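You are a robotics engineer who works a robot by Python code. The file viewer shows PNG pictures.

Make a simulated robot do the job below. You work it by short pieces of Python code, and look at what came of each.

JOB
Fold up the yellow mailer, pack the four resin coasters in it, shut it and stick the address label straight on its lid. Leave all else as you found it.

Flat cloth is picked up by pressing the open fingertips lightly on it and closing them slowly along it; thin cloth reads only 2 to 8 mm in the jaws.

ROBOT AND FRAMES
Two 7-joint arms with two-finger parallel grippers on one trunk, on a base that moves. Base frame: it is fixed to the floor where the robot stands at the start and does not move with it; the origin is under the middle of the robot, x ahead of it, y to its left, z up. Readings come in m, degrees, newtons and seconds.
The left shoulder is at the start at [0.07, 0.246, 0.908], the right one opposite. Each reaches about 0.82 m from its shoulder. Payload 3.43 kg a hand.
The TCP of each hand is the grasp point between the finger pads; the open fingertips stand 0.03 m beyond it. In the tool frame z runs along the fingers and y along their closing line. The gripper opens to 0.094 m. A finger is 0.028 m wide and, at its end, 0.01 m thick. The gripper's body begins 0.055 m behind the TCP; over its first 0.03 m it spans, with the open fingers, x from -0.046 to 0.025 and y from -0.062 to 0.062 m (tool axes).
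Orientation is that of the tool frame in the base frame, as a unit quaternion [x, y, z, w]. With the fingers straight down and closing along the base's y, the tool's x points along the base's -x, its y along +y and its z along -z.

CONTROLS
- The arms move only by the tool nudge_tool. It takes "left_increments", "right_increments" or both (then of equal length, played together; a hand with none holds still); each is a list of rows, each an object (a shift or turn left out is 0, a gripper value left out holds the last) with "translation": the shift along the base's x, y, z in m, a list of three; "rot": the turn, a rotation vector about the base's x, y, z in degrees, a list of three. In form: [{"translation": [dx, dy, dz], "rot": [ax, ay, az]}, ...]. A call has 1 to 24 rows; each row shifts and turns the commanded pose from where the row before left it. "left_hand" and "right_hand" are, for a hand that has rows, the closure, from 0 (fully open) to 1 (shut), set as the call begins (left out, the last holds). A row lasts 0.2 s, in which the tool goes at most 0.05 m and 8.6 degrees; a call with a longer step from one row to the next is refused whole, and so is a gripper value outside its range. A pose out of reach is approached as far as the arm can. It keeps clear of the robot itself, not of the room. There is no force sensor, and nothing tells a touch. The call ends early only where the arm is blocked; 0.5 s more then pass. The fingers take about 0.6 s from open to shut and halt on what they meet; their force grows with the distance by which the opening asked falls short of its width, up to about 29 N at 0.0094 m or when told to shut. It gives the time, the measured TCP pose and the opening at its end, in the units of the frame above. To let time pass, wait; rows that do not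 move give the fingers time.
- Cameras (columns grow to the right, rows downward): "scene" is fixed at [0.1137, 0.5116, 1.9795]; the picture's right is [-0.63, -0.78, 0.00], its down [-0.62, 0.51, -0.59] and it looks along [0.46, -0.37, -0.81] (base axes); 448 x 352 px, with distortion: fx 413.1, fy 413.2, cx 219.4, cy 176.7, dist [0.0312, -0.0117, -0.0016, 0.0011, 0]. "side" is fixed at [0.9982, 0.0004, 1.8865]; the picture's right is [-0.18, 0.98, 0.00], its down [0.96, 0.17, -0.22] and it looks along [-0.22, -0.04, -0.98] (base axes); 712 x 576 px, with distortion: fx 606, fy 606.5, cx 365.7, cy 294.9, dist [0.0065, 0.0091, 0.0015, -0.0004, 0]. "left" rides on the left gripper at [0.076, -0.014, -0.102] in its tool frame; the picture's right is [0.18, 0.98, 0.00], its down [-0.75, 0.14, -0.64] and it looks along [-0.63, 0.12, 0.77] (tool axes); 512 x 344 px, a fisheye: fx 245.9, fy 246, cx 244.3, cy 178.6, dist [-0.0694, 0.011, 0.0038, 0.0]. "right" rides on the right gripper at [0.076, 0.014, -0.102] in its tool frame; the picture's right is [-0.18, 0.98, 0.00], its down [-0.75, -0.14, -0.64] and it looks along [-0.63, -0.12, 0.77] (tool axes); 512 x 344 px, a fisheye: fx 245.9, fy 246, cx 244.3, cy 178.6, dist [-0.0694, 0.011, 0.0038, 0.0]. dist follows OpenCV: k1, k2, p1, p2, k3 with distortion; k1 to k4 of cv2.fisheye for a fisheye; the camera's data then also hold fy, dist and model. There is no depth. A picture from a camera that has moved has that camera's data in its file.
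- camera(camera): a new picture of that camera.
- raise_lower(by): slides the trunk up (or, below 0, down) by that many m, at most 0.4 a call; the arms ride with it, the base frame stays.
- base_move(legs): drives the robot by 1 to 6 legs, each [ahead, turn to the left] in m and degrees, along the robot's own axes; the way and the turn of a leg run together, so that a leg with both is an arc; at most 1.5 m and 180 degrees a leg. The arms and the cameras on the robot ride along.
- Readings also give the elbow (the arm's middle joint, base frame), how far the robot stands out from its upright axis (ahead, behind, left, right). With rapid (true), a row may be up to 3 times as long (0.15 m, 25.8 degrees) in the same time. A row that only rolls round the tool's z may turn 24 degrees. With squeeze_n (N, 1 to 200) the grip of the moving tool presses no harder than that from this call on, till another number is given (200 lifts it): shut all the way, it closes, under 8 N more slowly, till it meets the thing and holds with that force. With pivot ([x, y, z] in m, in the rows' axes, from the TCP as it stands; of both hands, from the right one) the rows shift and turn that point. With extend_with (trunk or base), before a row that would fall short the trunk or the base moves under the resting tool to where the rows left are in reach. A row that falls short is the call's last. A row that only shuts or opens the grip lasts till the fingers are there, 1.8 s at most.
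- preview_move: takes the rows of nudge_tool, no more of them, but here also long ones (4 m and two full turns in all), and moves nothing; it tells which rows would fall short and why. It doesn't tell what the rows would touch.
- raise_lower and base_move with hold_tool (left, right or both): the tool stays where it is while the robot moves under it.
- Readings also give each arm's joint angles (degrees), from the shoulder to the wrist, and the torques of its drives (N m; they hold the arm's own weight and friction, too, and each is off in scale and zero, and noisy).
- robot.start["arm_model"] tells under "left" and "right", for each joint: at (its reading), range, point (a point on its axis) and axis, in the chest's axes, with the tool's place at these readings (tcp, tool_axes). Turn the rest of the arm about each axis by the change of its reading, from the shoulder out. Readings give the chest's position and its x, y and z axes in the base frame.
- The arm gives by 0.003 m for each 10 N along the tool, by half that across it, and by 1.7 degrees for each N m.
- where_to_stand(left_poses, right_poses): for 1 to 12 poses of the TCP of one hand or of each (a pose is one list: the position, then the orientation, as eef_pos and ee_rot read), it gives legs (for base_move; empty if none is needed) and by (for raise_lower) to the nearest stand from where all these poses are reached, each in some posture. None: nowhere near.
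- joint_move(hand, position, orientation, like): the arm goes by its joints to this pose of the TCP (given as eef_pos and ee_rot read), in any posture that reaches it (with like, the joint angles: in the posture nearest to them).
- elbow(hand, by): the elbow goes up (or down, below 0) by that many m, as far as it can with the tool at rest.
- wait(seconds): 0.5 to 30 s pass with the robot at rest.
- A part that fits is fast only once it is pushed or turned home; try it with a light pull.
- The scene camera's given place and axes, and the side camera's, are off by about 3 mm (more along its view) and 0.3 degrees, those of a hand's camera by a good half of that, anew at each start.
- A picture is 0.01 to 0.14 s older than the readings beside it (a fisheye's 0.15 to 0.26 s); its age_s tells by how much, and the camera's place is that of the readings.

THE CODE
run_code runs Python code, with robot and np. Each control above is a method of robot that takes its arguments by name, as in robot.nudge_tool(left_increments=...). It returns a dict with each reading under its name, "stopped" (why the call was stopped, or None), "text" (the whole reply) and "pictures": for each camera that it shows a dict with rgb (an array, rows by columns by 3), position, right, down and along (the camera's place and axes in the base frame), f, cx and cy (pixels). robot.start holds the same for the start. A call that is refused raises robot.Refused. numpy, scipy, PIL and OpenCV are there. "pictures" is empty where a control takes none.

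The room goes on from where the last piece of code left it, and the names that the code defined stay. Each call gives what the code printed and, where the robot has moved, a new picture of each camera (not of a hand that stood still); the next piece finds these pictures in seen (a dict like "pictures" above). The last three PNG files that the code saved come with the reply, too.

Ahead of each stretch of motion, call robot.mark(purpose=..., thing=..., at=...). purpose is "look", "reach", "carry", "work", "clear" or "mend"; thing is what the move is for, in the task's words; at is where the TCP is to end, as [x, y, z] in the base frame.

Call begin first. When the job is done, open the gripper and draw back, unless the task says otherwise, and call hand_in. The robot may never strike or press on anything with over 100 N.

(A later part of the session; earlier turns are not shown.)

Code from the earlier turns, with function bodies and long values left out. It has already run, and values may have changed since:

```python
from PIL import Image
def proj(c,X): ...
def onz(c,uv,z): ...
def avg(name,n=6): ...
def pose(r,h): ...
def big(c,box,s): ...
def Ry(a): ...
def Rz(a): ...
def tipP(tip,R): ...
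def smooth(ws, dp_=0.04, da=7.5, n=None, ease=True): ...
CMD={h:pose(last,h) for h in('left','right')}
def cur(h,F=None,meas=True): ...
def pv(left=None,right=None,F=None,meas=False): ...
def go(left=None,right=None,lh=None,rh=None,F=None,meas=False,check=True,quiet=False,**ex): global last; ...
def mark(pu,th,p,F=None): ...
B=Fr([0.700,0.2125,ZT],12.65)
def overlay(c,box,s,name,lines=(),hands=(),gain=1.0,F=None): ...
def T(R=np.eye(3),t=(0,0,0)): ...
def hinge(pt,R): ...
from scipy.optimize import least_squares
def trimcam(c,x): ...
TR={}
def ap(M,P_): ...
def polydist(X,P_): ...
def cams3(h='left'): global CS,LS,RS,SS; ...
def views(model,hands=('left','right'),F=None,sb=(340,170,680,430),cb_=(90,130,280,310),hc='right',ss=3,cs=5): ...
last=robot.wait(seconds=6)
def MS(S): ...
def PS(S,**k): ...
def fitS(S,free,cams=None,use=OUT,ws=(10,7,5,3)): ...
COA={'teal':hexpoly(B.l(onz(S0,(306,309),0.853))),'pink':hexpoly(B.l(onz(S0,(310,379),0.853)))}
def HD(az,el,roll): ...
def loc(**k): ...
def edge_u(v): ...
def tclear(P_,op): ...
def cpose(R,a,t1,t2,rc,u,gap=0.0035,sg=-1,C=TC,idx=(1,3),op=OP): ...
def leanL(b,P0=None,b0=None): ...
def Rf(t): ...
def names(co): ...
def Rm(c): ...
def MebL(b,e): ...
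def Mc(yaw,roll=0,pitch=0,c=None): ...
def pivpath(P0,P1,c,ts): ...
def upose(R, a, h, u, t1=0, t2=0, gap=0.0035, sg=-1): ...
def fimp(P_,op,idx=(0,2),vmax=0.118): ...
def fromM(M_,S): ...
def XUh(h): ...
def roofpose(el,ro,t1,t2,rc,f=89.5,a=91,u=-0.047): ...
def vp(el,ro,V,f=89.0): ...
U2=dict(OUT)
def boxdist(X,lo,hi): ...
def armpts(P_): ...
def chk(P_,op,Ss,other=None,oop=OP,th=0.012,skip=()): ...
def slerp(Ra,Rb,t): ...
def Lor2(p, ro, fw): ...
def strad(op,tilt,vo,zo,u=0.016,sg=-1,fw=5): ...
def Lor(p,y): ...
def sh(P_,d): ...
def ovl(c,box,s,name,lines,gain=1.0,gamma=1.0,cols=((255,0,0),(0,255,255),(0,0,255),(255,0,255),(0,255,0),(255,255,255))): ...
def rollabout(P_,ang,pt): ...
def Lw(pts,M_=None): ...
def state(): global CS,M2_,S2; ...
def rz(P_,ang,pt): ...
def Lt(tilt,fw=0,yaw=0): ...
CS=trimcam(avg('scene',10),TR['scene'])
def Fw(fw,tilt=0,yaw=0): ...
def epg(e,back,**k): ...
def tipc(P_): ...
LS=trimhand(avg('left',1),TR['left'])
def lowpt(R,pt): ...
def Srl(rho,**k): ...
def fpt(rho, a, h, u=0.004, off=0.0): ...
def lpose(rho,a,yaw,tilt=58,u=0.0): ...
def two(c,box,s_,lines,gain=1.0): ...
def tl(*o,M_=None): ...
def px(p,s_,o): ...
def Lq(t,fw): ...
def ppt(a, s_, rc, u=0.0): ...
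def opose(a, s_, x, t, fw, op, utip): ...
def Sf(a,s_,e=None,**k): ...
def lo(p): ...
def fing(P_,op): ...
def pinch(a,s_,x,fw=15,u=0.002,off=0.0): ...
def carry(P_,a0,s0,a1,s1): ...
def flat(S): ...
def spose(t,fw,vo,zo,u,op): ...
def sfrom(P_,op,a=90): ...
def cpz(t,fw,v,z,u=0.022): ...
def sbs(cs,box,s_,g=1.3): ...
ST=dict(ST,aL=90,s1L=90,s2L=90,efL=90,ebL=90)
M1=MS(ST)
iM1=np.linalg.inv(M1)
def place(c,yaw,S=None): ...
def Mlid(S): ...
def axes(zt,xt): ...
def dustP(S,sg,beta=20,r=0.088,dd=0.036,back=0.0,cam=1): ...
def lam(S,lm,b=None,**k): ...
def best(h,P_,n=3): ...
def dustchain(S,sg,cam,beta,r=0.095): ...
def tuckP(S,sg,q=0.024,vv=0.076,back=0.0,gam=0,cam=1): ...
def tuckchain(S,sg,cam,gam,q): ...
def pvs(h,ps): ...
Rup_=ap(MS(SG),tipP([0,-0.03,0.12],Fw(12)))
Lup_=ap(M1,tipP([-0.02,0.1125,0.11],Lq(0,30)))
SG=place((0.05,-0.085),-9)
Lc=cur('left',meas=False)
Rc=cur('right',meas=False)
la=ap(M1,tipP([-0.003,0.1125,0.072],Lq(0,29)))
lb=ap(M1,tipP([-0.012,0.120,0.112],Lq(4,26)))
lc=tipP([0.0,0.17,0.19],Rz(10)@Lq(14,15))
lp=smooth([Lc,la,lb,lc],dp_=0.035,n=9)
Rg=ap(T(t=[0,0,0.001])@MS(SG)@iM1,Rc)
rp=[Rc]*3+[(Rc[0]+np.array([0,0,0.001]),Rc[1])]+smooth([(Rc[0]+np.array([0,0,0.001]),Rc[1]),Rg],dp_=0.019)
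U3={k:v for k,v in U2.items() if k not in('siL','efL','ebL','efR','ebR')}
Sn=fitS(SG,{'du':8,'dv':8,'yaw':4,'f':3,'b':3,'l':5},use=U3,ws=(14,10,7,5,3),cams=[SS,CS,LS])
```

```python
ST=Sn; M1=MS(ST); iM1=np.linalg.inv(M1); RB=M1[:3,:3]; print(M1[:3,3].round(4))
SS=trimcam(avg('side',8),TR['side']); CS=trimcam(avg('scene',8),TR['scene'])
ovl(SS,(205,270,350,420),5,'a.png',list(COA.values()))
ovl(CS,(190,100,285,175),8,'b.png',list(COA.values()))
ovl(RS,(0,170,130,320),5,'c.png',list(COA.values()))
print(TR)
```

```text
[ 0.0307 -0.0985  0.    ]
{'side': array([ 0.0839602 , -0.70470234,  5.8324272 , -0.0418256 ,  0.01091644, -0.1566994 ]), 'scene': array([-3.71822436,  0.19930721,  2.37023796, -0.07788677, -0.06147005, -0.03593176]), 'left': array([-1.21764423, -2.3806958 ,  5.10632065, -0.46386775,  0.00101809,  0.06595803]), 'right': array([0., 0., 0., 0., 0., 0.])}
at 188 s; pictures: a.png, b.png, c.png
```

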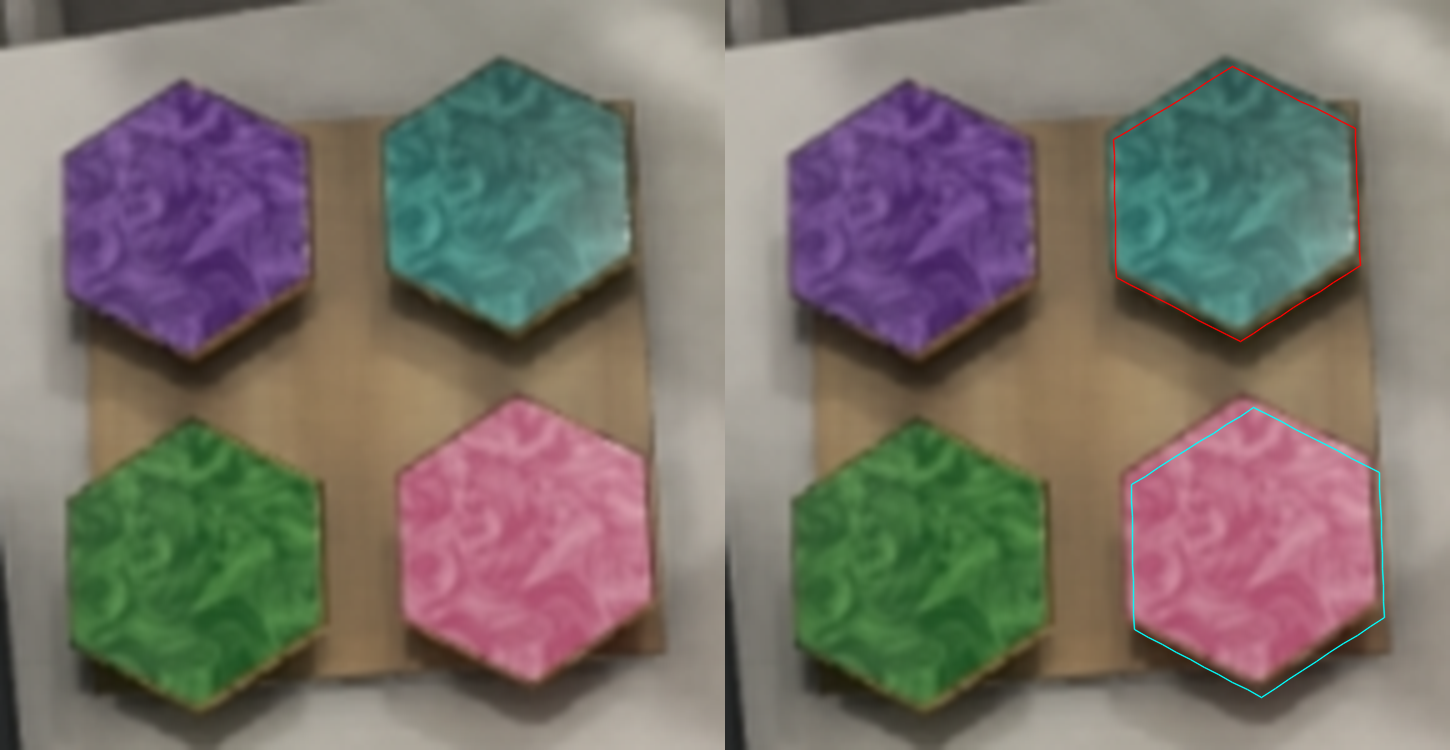

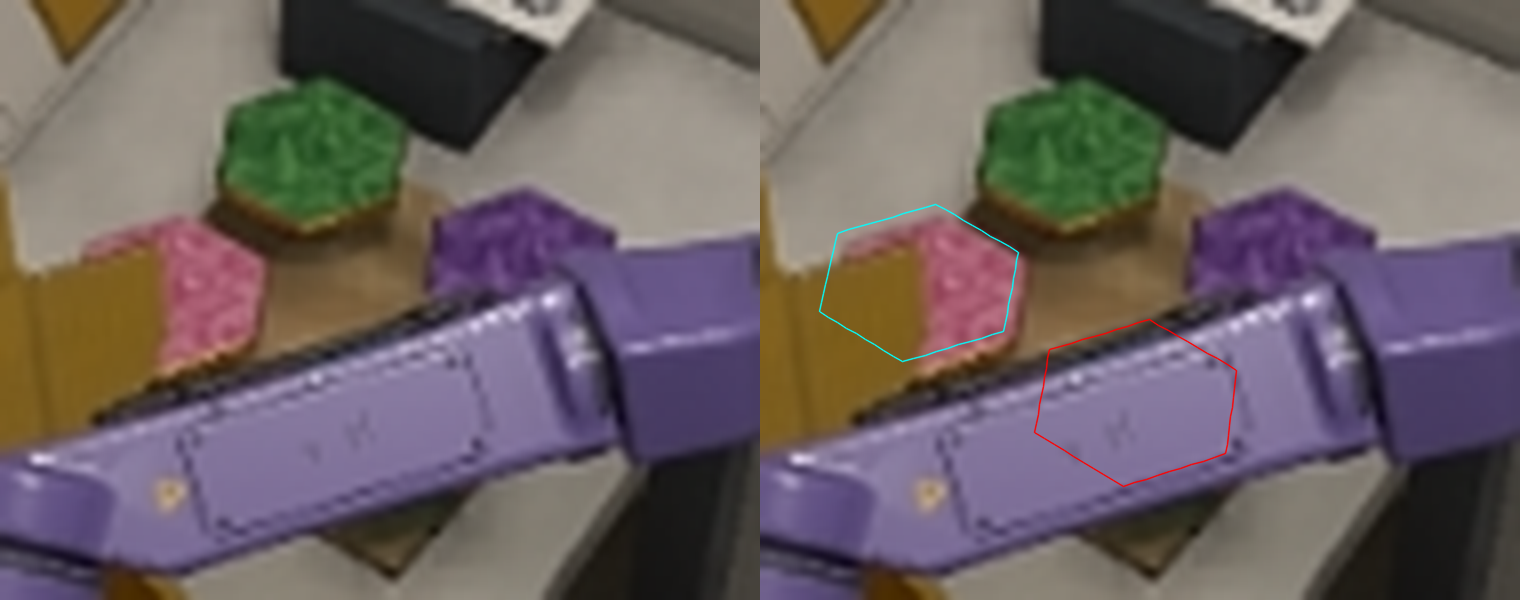

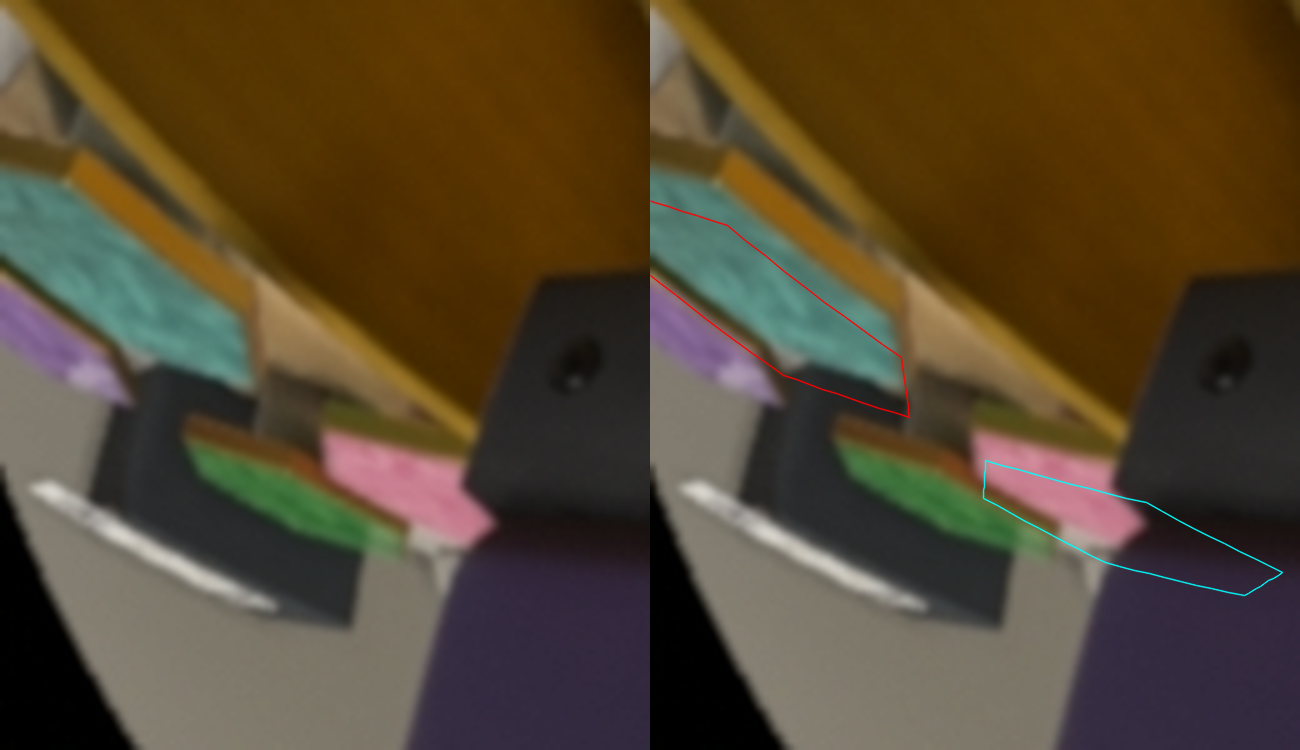

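```python
from scipy.ndimage import map_coordinates
def hexa(c,yaw,af,z): R_=af/np.sqrt(3); a=np.radians(yaw+60*np.arange(7)); return np.c_[c[0]+R_*np.cos(a),c[1]+R_*np.sin(a),np.full(7,z)]
def chroma(rgb): x=rgb.astype(float)+8; return x/x.sum(-1,keepdims=True)
def hexedges(c,H,w,col):
    im=c['rgb'].astype(float); out=[]
    ts=np.linspace(.15,.85,8); P_=np.vstack([H[i]+np.outer(ts,H[i+1]-H[i]) for i in range(6)]); D=np.vstack([np.tile(H[i+1]-H[i],(8,1)) for i in range(6)])
    p=proj(c,B.w(P_)); d=proj(c,B.w(P_+0.01*D))-p; n=np.c_[d[:,1],-d[:,0]]; n/=np.linalg.norm(n,axis=1,keepdims=True)
    cen=proj(c,B.w(H[:6].mean(0)))[0]; n*=np.sign(((p-cen)*n).sum(1))[:,None]
    ss_=np.arange(-w,w+.01,.25); Q=p[:,None]+ss_[None,:,None]*n[:,None]
    V=np.stack([map_coordinates(im[...,k],[Q[...,1],Q[...,0]],order=1,cval=np.nan) for k in range(3)],-1)
    sc=V@col; ins=np.nanmean(sc[:,:5],1); outv=np.nanmin(sc[:,len(ss_)//3:],1) if True else 0
    e=np.full(len(p),np.nan)
    for i in range(len(p)):
        if not np.isfinite(sc[i]).all() or ins[i]<10 or outv[i]>0.3*ins[i]: continue
        th=(ins[i]+outv[i])/2; j=np.argmax(sc[i]<th)
        if j>0: e[i]=ss_[j-1]+.25*(sc[i,j-1]-th)/(sc[i,j-1]-sc[i,j])
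    ok=np.isfinite(e); return p+np.nan_to_num(e)[:,None]*n,n,ok
COL={'teal':np.array([-1,.4,.6]),'purple':np.array([.1,-1,.9]),'pink':np.array([.2,-1,.8])+np.array([.25,0,-.25]),'green':np.array([-.9,1,-.1])}
def hpts(H): ts=np.linspace(.15,.85,8); return np.vstack([H[i]+np.outer(ts,H[i+1]-H[i]) for i in range(6)])
def hexfit(k,x0,cams,sig=(.01,.01,5,.005,.01),ws=(4,3,2.5)):
    x=np.array(x0,float); x0=x.copy(); sig=np.array(sig,float)
    for w in ws:
        E=[hexedges(c,hexa(x[:2],*x[2:]),w*(1 if c['model']!='fisheye' else 2),COL[k]) for c in cams]
        r=lambda x:np.concatenate([((proj(c,B.w(hpts(hexa(x[:2],*x[2:]))))-e[0])*e[1]).sum(1)[e[2]] for c,e in zip(cams,E)]+[(x-x0)/sig])
        s_=least_squares(r,x,loss='cauchy',f_scale=0.5,x_scale=sig); x=s_.x
    print(k,x.round(4),[int(e[2].sum()) for e in E],round(float(np.median(np.abs(s_.fun))),2)); return x
C0=trimcam(robot.start['pictures']['scene'],TR['scene'])
HX={}
for k,c in {'teal':(0.027,-0.369),'purple':(0.030,-0.482),'pink':(0.147,-0.366),'green':(0.149,-0.479)}.items():
    HX[k]=hexfit(k,[*c,0,0.085,0.045],[SS,C0])
ls=[hexa(x[:2],*x[2:]) for x in HX.values()]
ovl(SS,(205,270,350,420),5,'a.png',ls); ovl(C0,(190,100,285,175),8,'b.png',ls); ovl(RS,(0,170,130,320),5,'c.png',ls)
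```

```text
teal [ 0.0259 -0.3686  1.3078  0.0841  0.0483] [48, 48] 0.17
purple [ 0.0287 -0.4813  1.0935  0.0844  0.0475] [48, 48] 0.17
pink [ 0.1466 -0.3653  1.4314  0.0846  0.0486] [48, 44] 0.14
green [ 0.1494 -0.4783  1.3421  0.0842  0.0479] [48, 48] 0.16
at 188 s; pictures: a.png, b.png, c.png
```

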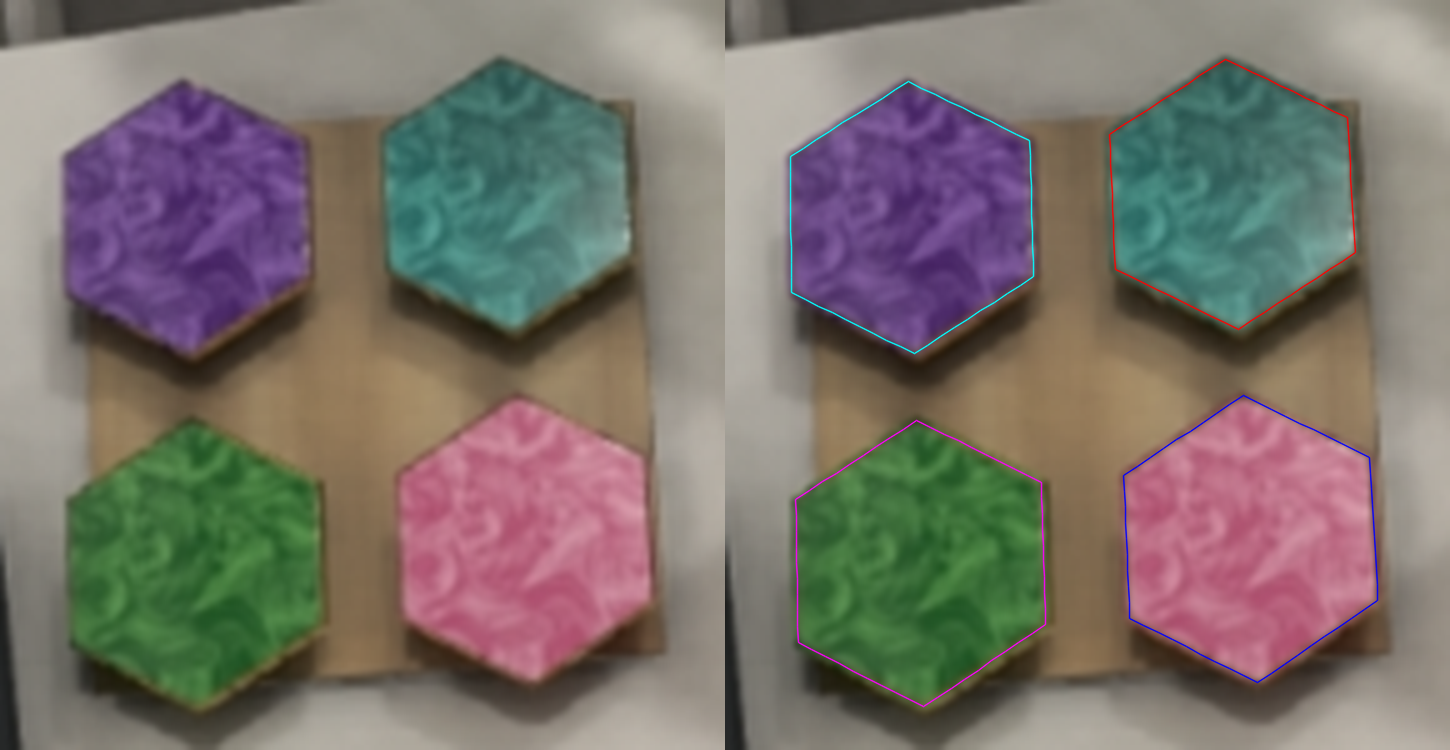

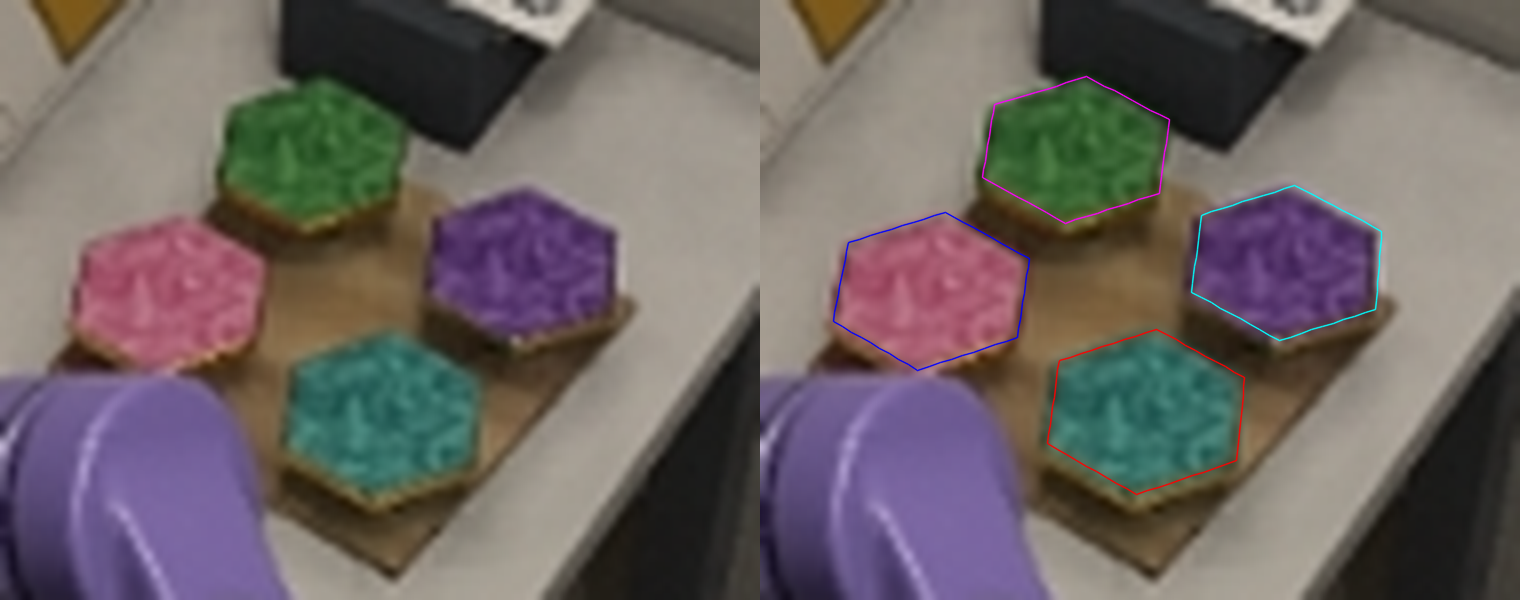

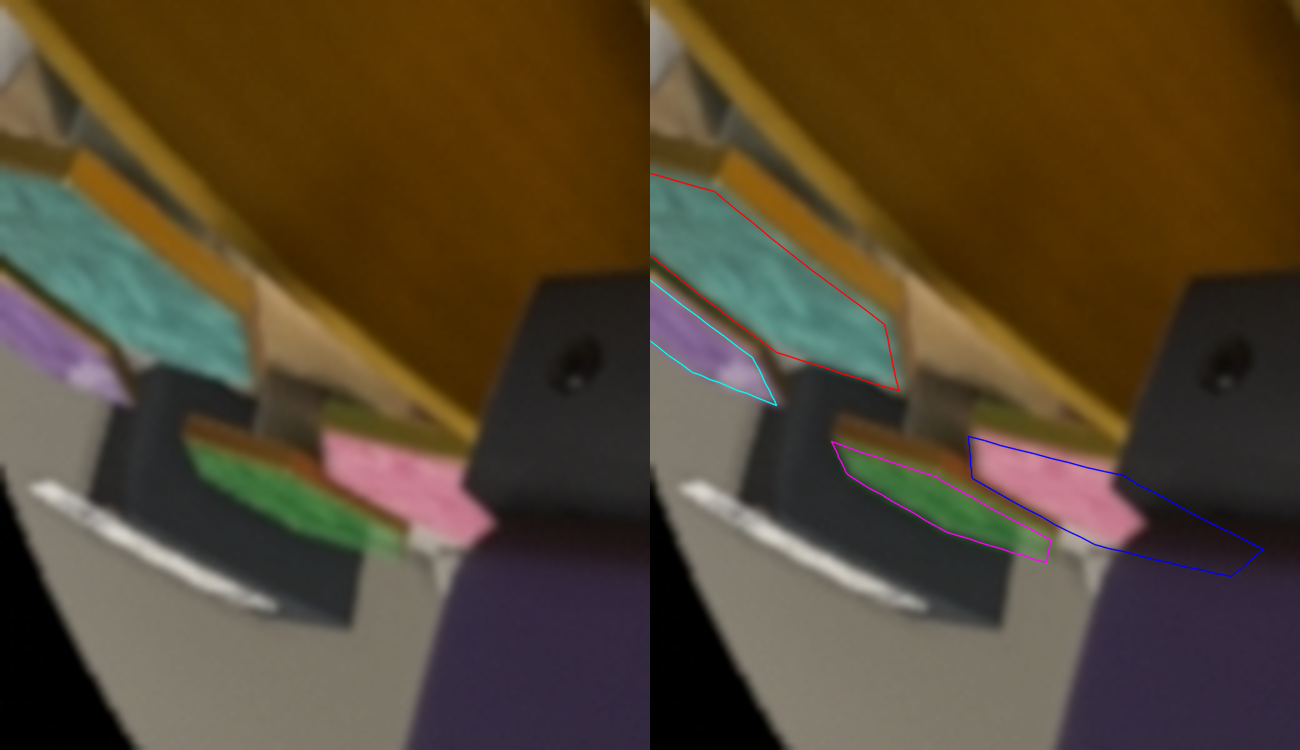

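```python
Rc=cur('right',meas=False); Lm=cur('left')
ZC=0.047
def grab(k,fw,dz=0.0,dv=0.0,du=0.0):
    x=HX[k]; R_=Fw(fw,0,1.3); return tipP([x[0]+du+0.00025*fw,x[1]+dv,ZC-0.009+0.014*np.sin(np.radians(fw))+dz],R_)
w1=(Rc[0]+np.array([-0.012,-0.002,0.05]),Rc[1]); w2=tipP([0.012,-0.135,0.108],Fw(9,0,-8))
w3=tipP([-0.005,-0.22,0.118],Fw(7,0,-4)); w4=tipP([0.012,-0.335,0.105],Fw(4,0,0.5)); w5=grab('teal',3,dz=0.026)
pa=smooth([Rc,w1,w2],dp_=0.04); pb=smooth([w2,w3,w4,w5],dp_=0.042)
for P_ in pa: print(tipc(P_).round(3),chk(P_,0.022,[ST],th=0.015))
for P_ in pb: print(tipc(P_).round(3),chk(P_,0.094,[ST],th=0.015))
print(pv(right=pa+pb))
```

```text
[ 0.045 -0.115  0.027] []
[ 0.034 -0.117  0.061] []
[ 0.02  -0.128  0.093] []
[ 0.012 -0.135  0.108] []
[ 0.004 -0.159  0.113] []
[-0.003 -0.194  0.117] []
[-0.005 -0.23   0.118] []
[-0.002 -0.266  0.116] []
[ 0.004 -0.302  0.112] []
[ 0.012 -0.336  0.105] []
[ 0.022 -0.36   0.08 ] []
[ 0.027 -0.369  0.065] []
every row is in reach
at 188 s; pictures: scene, side
```

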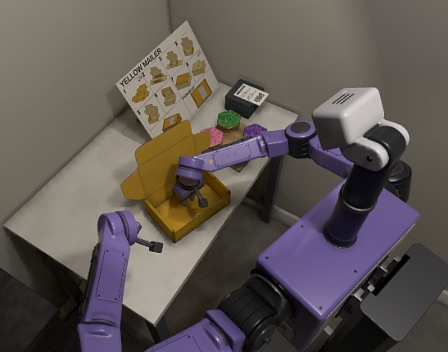

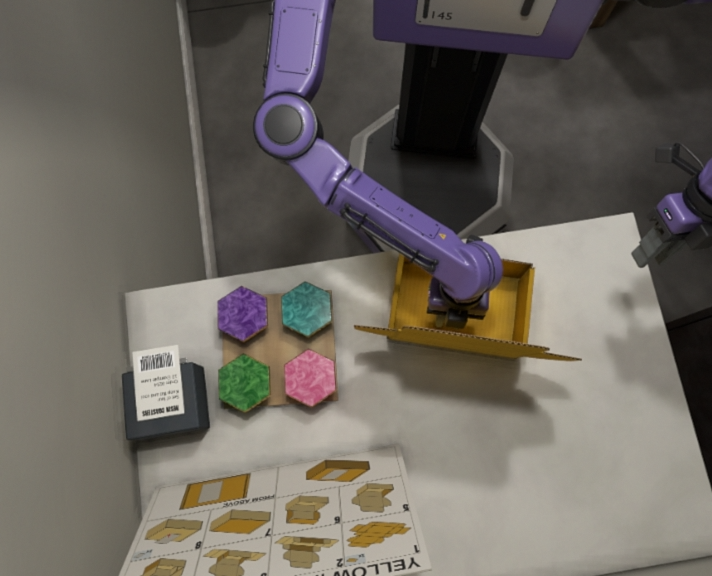

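```python
mark('reach','teal resin coaster',grab('teal',3)[0])
go(right=smooth([Rc,(Rc[0]+np.array([-0.003,0,0.02]),Rc[1])],n=1),quiet=True)
R1=cur('right',meas=False)
w2=tipP([0.012,-0.130,0.106],Fw(9,0,-8))
pb=smooth([R1,w1,w2,w3,w4,w5],dp_=0.044)
print([chk(P_,0.094,[ST],th=0.01) for P_ in pb])
go(right=pb,rh=0.0)
RS=avg('right',4)
ls=[hexa(x[:2],x[2],x[3],ZC) for x in HX.values()]
overlay(RS,(0,0,512,344),2,'c.png',ls,('right',))
```

```text
[[], [], [], [], [], [], [], [], [], []]
t 190.9 stopped None
left box [-0.0073  0.1764  0.2162] z [ 0.29 -0.18 -0.94] x [-0.94 -0.23 -0.25] open 0.0263 [169.4, 72.5, 13.3, 128.2, 77.9, 72.9, -136.2]
right box [ 0.0257 -0.3707  0.0935] z [ 0.05  0.01 -1.  ] x [-1.   -0.02 -0.05] open 0.0934 [100.3, 43.5, 64.8, 87.5, 73.8, 82.5, -172.5]
base [0.2269, 0.0562, 3.6] chest z 1.153
 err right [ 0.6 -2.1 -1.2] [ 0.5  0.2 -0.1]
at 191 s; pictures: scene, right, side, c.png
```

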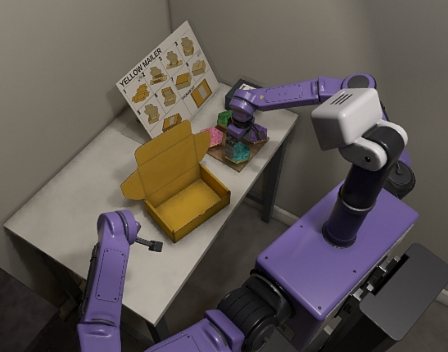

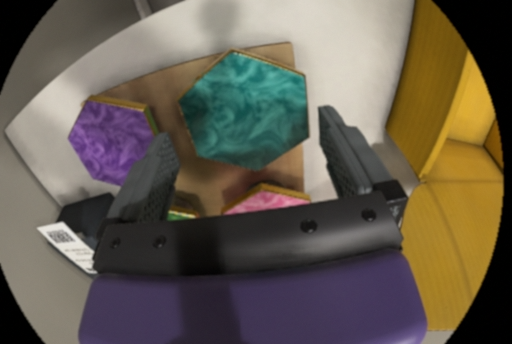

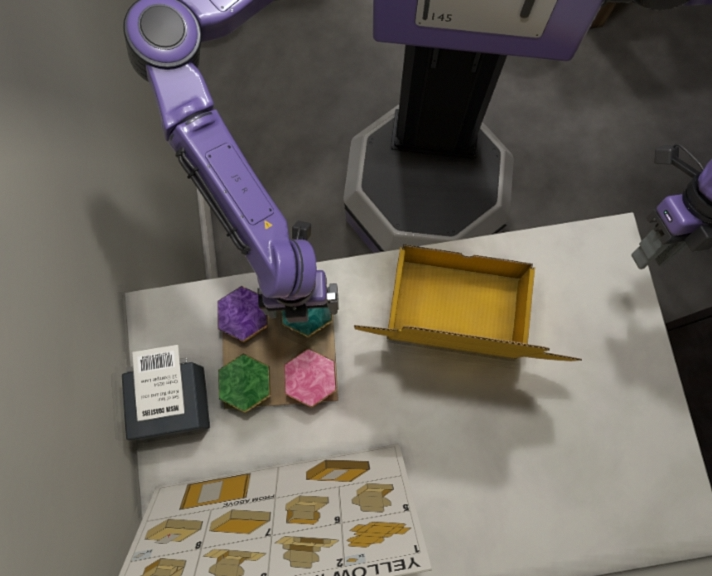

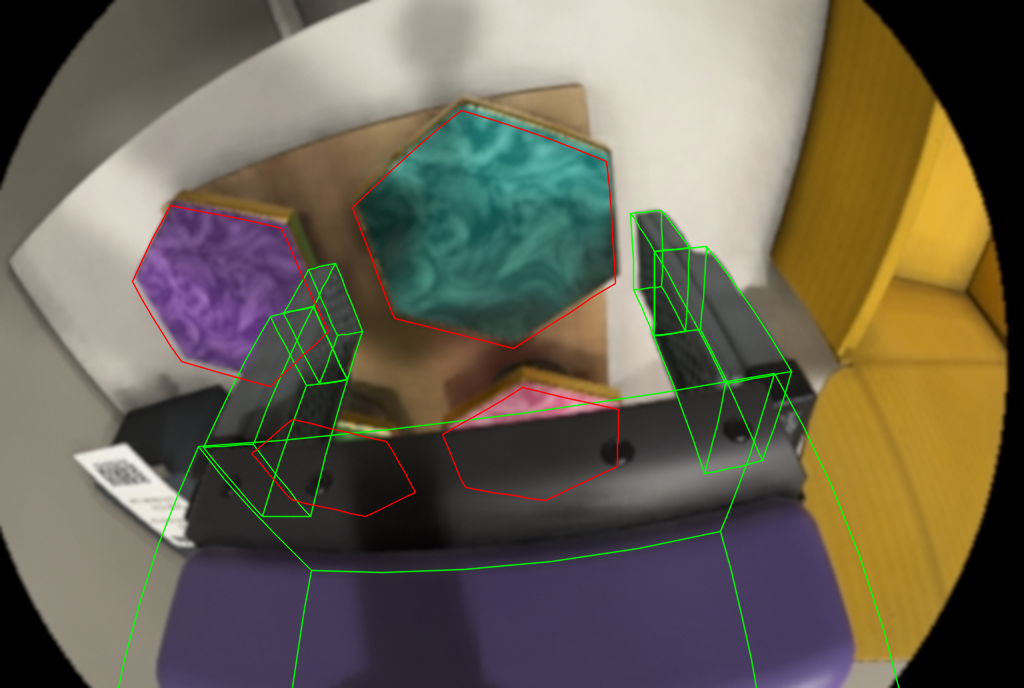

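```python
HR_={}
for k in('teal',):
    HR_[k]=hexfit(k,[*HX[k][:3],0.0845,ZC],[RS],sig=(.005,.005,3,.0003,.003))
x=hexfit('teal',[*HX['teal'][:3],0.0845,ZC],[RS,SS],sig=(.005,.005,3,.002,.005))
print('hand',cur('right')[0].round(4),tipc(cur('right')).round(4))
for p in((186,3),(200,150),(213,275)): print('wall foot',B.l(onz(SS,np.array(p,float),0.0)).round(3))
print('elbow',B.l(last['right_elbow']).round(3))
x=HR_['teal']; ls=[hexa(x[:2],x[2],0.0866,x[4]),hexa(x[:2],x[2],0.0866,x[4]-0.009)]
ovl(RS,(140,30,350,190),3,'a.png',ls,1.3)
overlay(RS,(120,90,200,200),7,'b.png',[],('right',),1.5); A_=np.array(Image.open('b.png')); overlay(RS,(300,90,380,200),7,'b.png',[],('right',),1.5); Image.fromarray(np.hstack([A_,np.array(Image.open('b.png'))])).save('b.png')
xp=hexfit('purple',[*HX['purple'][:3],0.0845,ZC],[RS,SS],sig=(.005,.005,3,.0005,.005))
ovl(RS,(55,85,175,200),5,'c.png',[hexa(xp[:2],xp[2],0.0866,xp[4]),hexa(xp[:2],xp[2],0.0866,xp[4]-0.009)],1.3)
```

```text
teal [ 0.0253 -0.3676  1.5398  0.0845  0.0437] [48] 0.15
teal [ 0.0249 -0.3677  1.5654  0.0841  0.0444] [48, 48] 0.26
hand [ 0.0257 -0.3707  0.0935] [ 0.0272 -0.3705  0.0635]
wall foot [-1.29  -0.848 -0.8  ]
wall foot [-0.715 -0.791 -0.8  ]
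wall foot [-0.275 -0.743 -0.8  ]
elbow [-0.27  -0.517  0.382]
purple [ 0.0283 -0.4818  1.2561  0.0845  0.0431] [35, 48] 0.26
at 191 s; pictures: a.png, b.png, c.png
```

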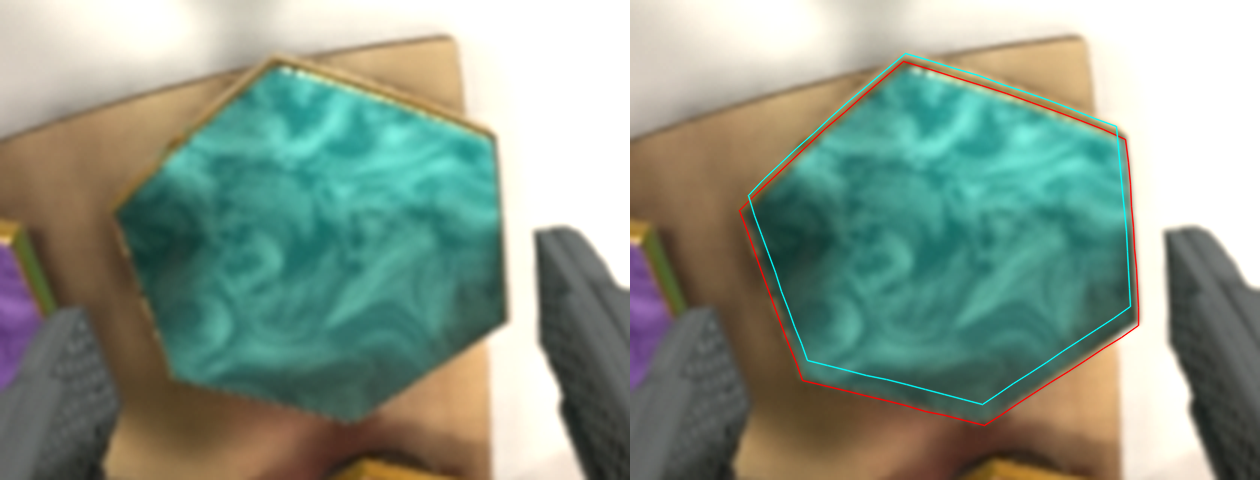

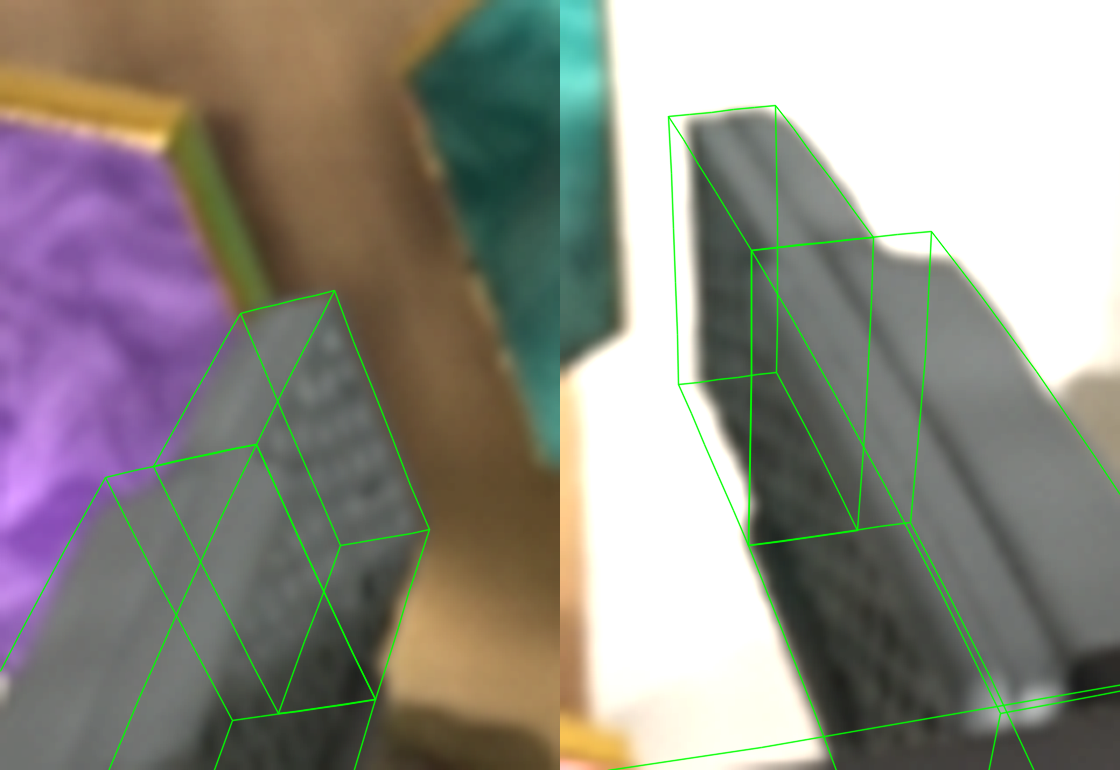

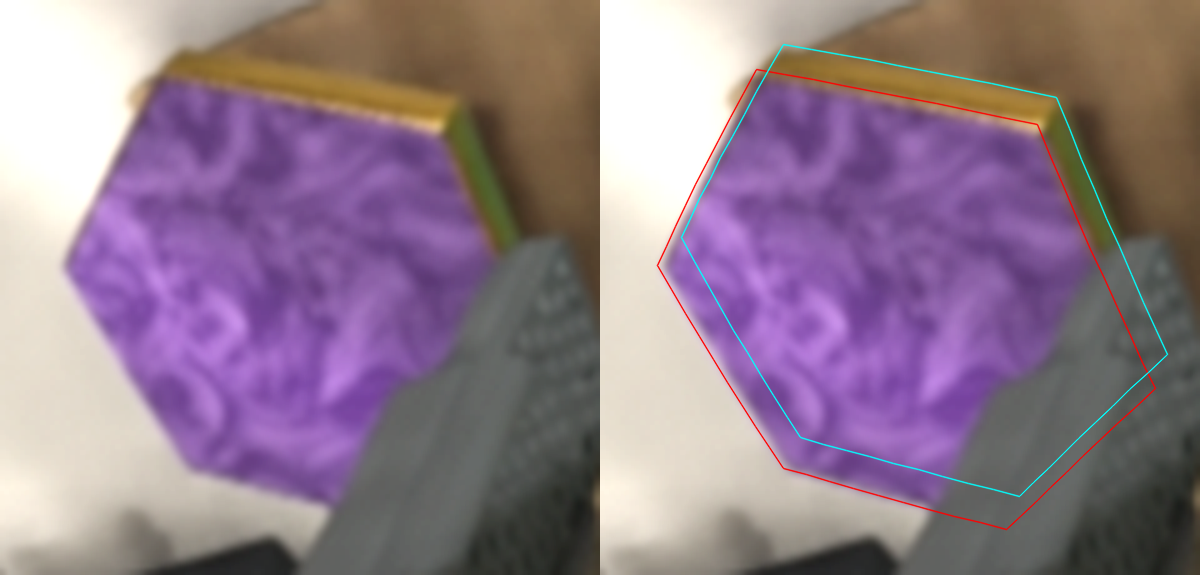

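```python
ZC=0.046
HX['teal'][:2]=[0.0255,-0.3678]
Rm0=cur('right'); G=grab('teal',3,dz=0.0003)
go(right=[(Rm0[0]+(G[0]-Rm0[0])*np.array([.8,.9,.35]),G[1]),(Rm0[0]+(G[0]-Rm0[0])*np.array([1,1,.75]),G[1]),G],meas=True,quiet=True)
print(tipc(cur('right')).round(4),tipc(G).round(4))
r1=avg('right',2)
go(right=[cur('right',meas=False)],rh=1.0,squeeze_n=20)
RS=avg('right',2)
Image.fromarray(sbs([r1,RS],(110,20,400,230),2.5,1.2)).save('c.png') if False else Image.fromarray(np.hstack([big(r1,(110,20,400,230),2),big(RS,(110,20,400,230),2)]).astype(np.uint8)).save('c.png')
x=hexfit('teal',[*HX['teal'][:3],0.0845,ZC],[RS],sig=(.005,.005,3,.0003,.003))
```

```text
[ 0.0257 -0.3656  0.0396] [ 0.0262 -0.3678  0.038 ]
t 192.7 stopped None
left box [-0.0072  0.1767  0.216 ] z [ 0.29 -0.18 -0.94] x [-0.94 -0.23 -0.25] open 0.0263 [169.4, 72.5, 13.3, 128.2, 77.9, 72.9, -136.2]
right box [ 0.0245 -0.3656  0.0694] z [ 0.05 -0.   -1.  ] x [-1.   -0.03 -0.05] open 0.0859 [97.8, 42.3, 64.2, 87.2, 72.7, 79.9, -170.6]
base [0.2269, 0.0562, 3.6] chest z 1.153
 err right [-0.2  2.2  1.4] [-0.1  0.1  0.3]
teal [ 0.0265 -0.364   1.7434  0.0845  0.0453] [44] 0.13
at 193 s; pictures: scene, right, side, c.png
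```

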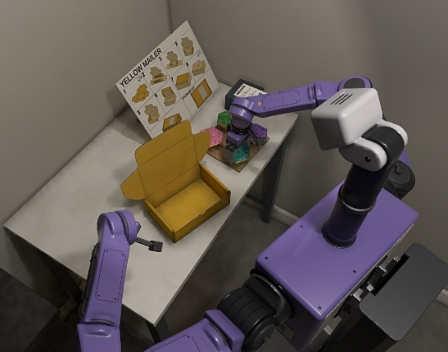

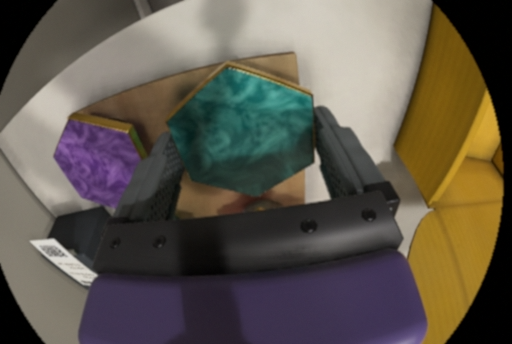

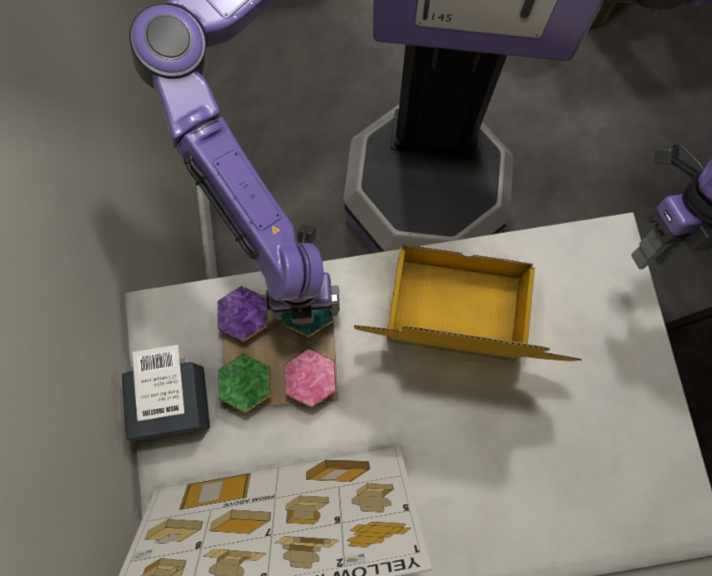

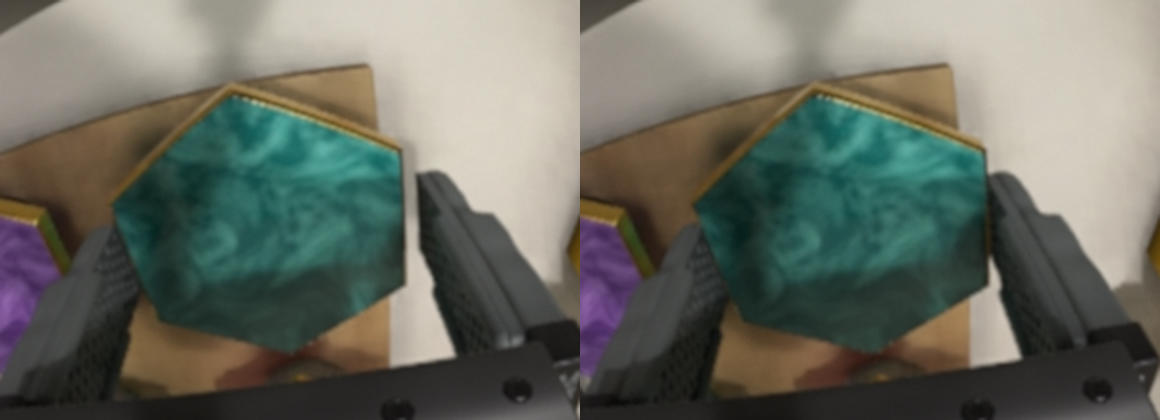

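```python
CMD['right']=pose(last,'right')
def coapts(P_,off): return (hexa((0,0),0,0.087,0)[:6]@P_[1].T*0+0)
def carry_plan(G,cz,fw,level,mid):
    # G: grip pose; cz: height of the tips over the coaster's bottom
    yw=ST['yaw']; c=Lw([[0.003,0,0]])[0]; c0=tipc(G)
    Rb=Rz(yw-1.3)@G[1]; zt=0.003+0.009*level+cz; o=Rz(yw)@np.array([0.00025*fw,0,0])
    ws=[G,(G[0]+np.array([0,0,0.028]),G[1])]+[tipP(p,Rz((yw-1.3)*t)@G[1]) for p,t in mid]
    ws+=[tipP([c[0]+o[0]-0.002,c[1]+o[1]-0.012,0.092+cz],Rb),tipP([c[0]+o[0],c[1]+o[1],zt+0.035],Rb)]
    end=tipP([c[0]+o[0],c[1]+o[1],zt-0.0008],Rb)
    pre=(end[0]+np.array([0,0,0.009]),Rb)
    return smooth(ws+[pre],dp_=0.04)+[(end[0]+np.array([0,0,0.003]),Rb),end]
def coaclear(P_,G,k,S):
    x=HX[k]; X=np.vstack([hpts(hexa(x[:2],x[2],0.087,z)) for z in(ZC,ZC-0.009)]+[hexa(x[:2],x[2],0.087,ZC-0.009)])
    X=(X-G[0])@G[1]@P_[1].T+P_[0]; d={n:polydist(X,Q).min() for n,Q in PS(S).items() if n!='bot'}; n=min(d,key=d.get); return n,round(d[n]*1000)
G=cur('right',meas=False)
pc=carry_plan(G,0.0026,3,0,[([0.012,-0.335,0.102],0.1),([0.002,-0.25,0.112],0.45),([0.012,-0.16,0.108],0.85)])
for P_ in pc: print(tipc(P_).round(3),chk(P_,0.086,[ST],th=0.012),coaclear(P_,G,'teal',ST))
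print(pv(right=pc))
```

```text
[ 0.026 -0.366  0.067] [] ('dR', 81)
[ 0.016 -0.346  0.096] [] ('dR', 58)
[ 0.007 -0.31   0.107] [] ('dR', 42)
[ 0.003 -0.272  0.111] [] ('dR', 32)
[ 0.002 -0.234  0.112] [] ('siR', 32)
[ 0.006 -0.195  0.11 ] [] ('siR', 30)
[ 0.013 -0.157  0.108] [] ('siR', 28)
[ 0.028 -0.122  0.101] [] ('lid', 30)
[ 0.034 -0.103  0.072] [] ('back', 25)
[ 0.034 -0.099  0.033] [] ('back', 23)
[ 0.034 -0.099  0.014] ['tip+/bot 10', 'tip-/bot 10'] ('back', 22)
[ 0.034 -0.099  0.008] ['tip+/bot 4', 'tip+/table 7', 'tip-/bot 4', 'tip-/table 7'] ('back', 21)
[ 0.034 -0.099  0.005] ['tip+/bot 1', 'tip+/table 4', 'tip-/bot 1', 'tip-/table 4'] ('back', 21)
every row is in reach
at 193 s; pictures: scene, side
```

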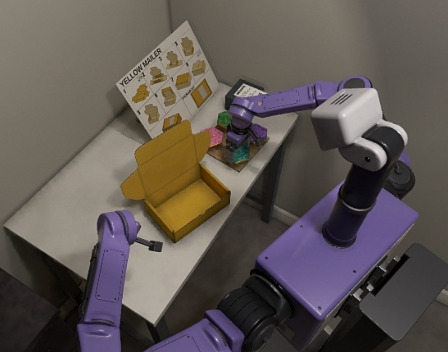

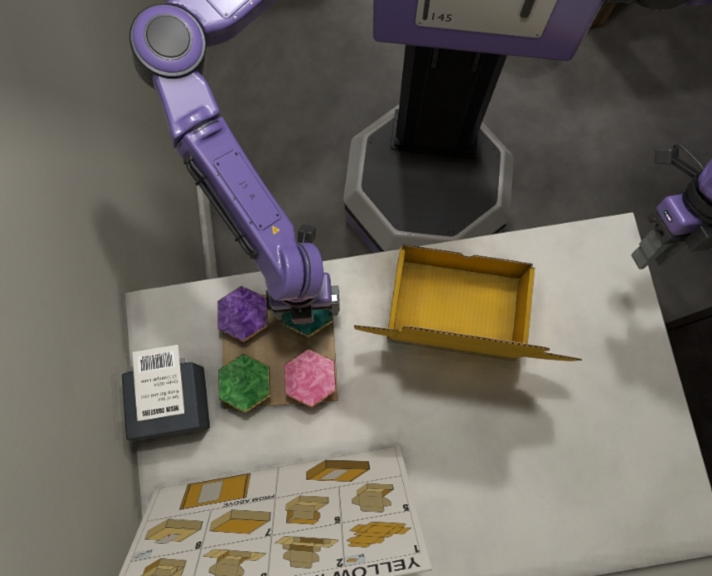

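```python
mark('carry','teal resin coaster',pc[-1][0])
go(right=pc)
print(last['right_joint torques'],tipc(cur('right')).round(4))
RS=avg('right',2)
x=hexfit('teal',[*tipc(cur('right'))[:2],ST['yaw'],0.0845,0.012],[RS],sig=(.005,.005,3,.0003,.003))
print('top over tips',x[4]-tipc(cur('right'))[2])
```

```text
t 195.6 stopped None
left box [-0.0071  0.1766  0.216 ] z [ 0.29 -0.18 -0.94] x [-0.94 -0.23 -0.25] open 0.0263 [169.4, 72.5, 13.3, 128.2, 77.9, 72.9, -136.2]
right box [ 0.0325 -0.0976  0.0338] z [ 0.05 -0.01 -1.  ] x [-0.98  0.2  -0.06] open 0.0859 [89.6, 3.6, 68.0, 70.1, 71.2, 80.6, -134.5]
base [0.2269, 0.0562, 3.6] chest z 1.153
 err right [-0.4  1.3 -1. ] [ 0.  -0.3 -0.3]
[16.15, -0.11, 6.58, -1.46, -0.15, -0.44, 0.16] [ 0.0342 -0.0979  0.0038]
teal [  0.0345  -0.0983 -11.5536   0.0845   0.0096] [30] 0.16
top over tips 0.005765571446130222
at 196 s; pictures: scene, right, side
```

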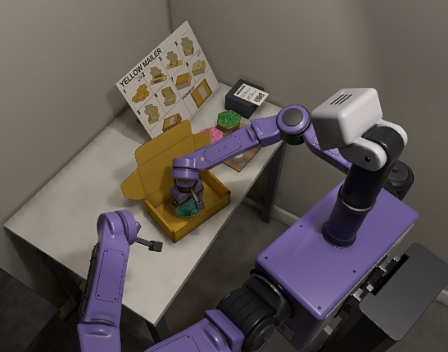

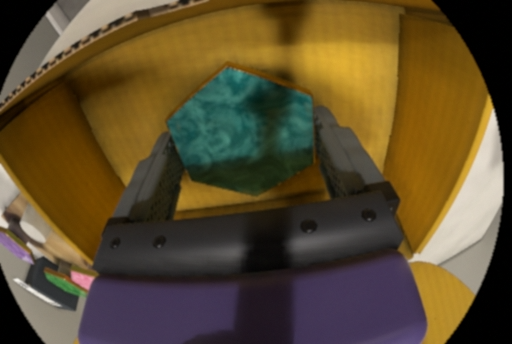

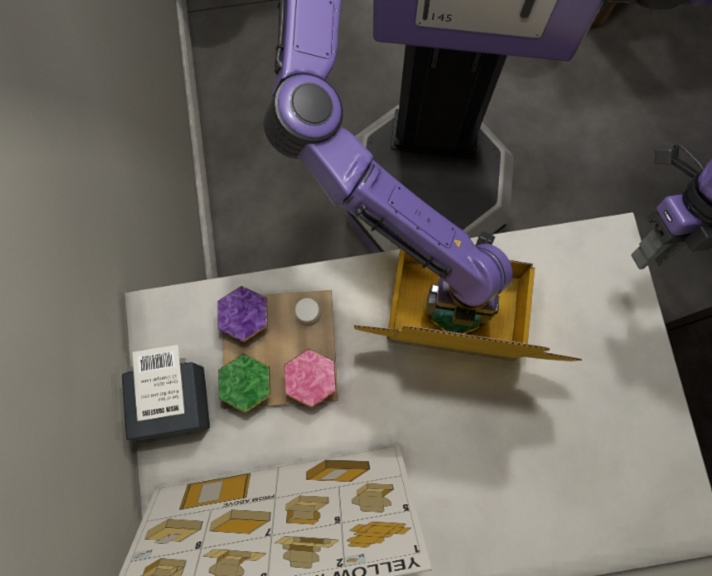

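```python
def grab(k,fw,dz=0.0,rot=0):
    x=HX[k]; R_=Fw(fw,0,1.3+rot); o=Rz(1.3+rot)@np.array([0.00025*fw,0,0])
    return tipP([x[0]+o[0],x[1]+o[1],ZC-0.009+0.014*np.sin(np.radians(fw))+0.0005+dz],R_)
def reach_plan(k,fw,rot,mid):
    Rc=cur('right',meas=False); G=grab(k,fw,0,rot); t0=tipc(Rc)
    ws=[Rc,(Rc[0]+np.array([0,0,0.03]),Rc[1]),tipP([t0[0]-0.006,t0[1]-0.014,0.096],Rc[1])]+[tipP(p,slerp(Rc[1],G[1],t)) for p,t in mid]+[(G[0]+np.array([-0.002,0.004,0.042]),G[1]),(G[0]+np.array([0,0,0.018]),G[1])]
    return smooth(ws,dp_=0.046),G
MID={'purple':[([0.010,-0.17,0.108],0.15),([0.0,-0.27,0.108],0.5),([0.012,-0.40,0.10],0.88)],
     'pink':[([0.010,-0.17,0.108],0.15),([0.0,-0.27,0.108],0.45),([0.02,-0.352,0.102],0.75),([0.09,-0.368,0.092],0.95)],
     'green':[([0.010,-0.17,0.108],0.15),([0.0,-0.27,0.108],0.45),([0.05,-0.40,0.102],0.8)]}
for k,fw,rot in(('purple',3,0),('purple',3,-60),('pink',10,0),('pink',14,0),('green',16,0),('green',16,-60),('green',20,-60)):
    ps,G=reach_plan(k,fw,rot,MID[k]); print(k,fw,rot,len(ps),sorted(set(sum([chk(P_,0.094,[ST],th=0.015,skip=('bot',)) for P_ in ps+[G]],[]))),pvs('right',ps+[G])[:200],best('right',G)[0])
```

```text
purple 3 0 12 [] d would fall short: row 10, 11 (row 10: joint 7 at its end (1 is at the shoulder); short by 0.042 m and 1.0 degrees; another posture of the arm reaches the last pose; with extend_with the robot looks  ([56, 48, 126, 77, 30, 111, 155, 17], [-0.31, -0.53, 0.25])
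purple 3 -60 12 [] every row is in reach ([108, 43, 44, 76, 90, 72, -126, 46], [-0.28, -0.52, 0.4])
pink 10 0 12 [] d would fall short: row 10, 11 (row 10: joint 7 at its end (1 is at the shoulder); short by 0.014 m and 0.0 degrees; another posture of the arm reaches the last pose; with extend_with the robot looks  ([64, 19, 130, 50, 17, 103, 158, 14], [-0.22, -0.41, 0.24])
pink 14 0 12 [] d would fall short: row 11 (row 11: joint 7 at its end (1 is at the shoulder); short by 0.026 m and 0.0 degrees; another posture of the arm reaches the last pose; with extend_with the robot looks for  ([59, 20, 135, 57, 13, 102, 160, 12], [-0.23, -0.42, 0.23])
green 16 0 13 [] d would fall short: row 11, 12 (row 11: joint 7 at its end (1 is at the shoulder); short by 0.043 m and 1.0 degrees; another posture of the arm reaches the last pose; with extend_with the robot looks  ([66, 29, 126, 47, 32, 90, 153, 19], [-0.24, -0.46, 0.26])
green 16 -60 13 [] every row is in reach ([98, 14, 30, 38, 111, 68, -135, 36], [-0.19, -0.4, 0.37])
green 20 -60 13 [] every row is in reach ([96, 20, 45, 44, 87, 70, -126, 42], [-0.2, -0.42, 0.36])
at 196 s; pictures: scene, side
```

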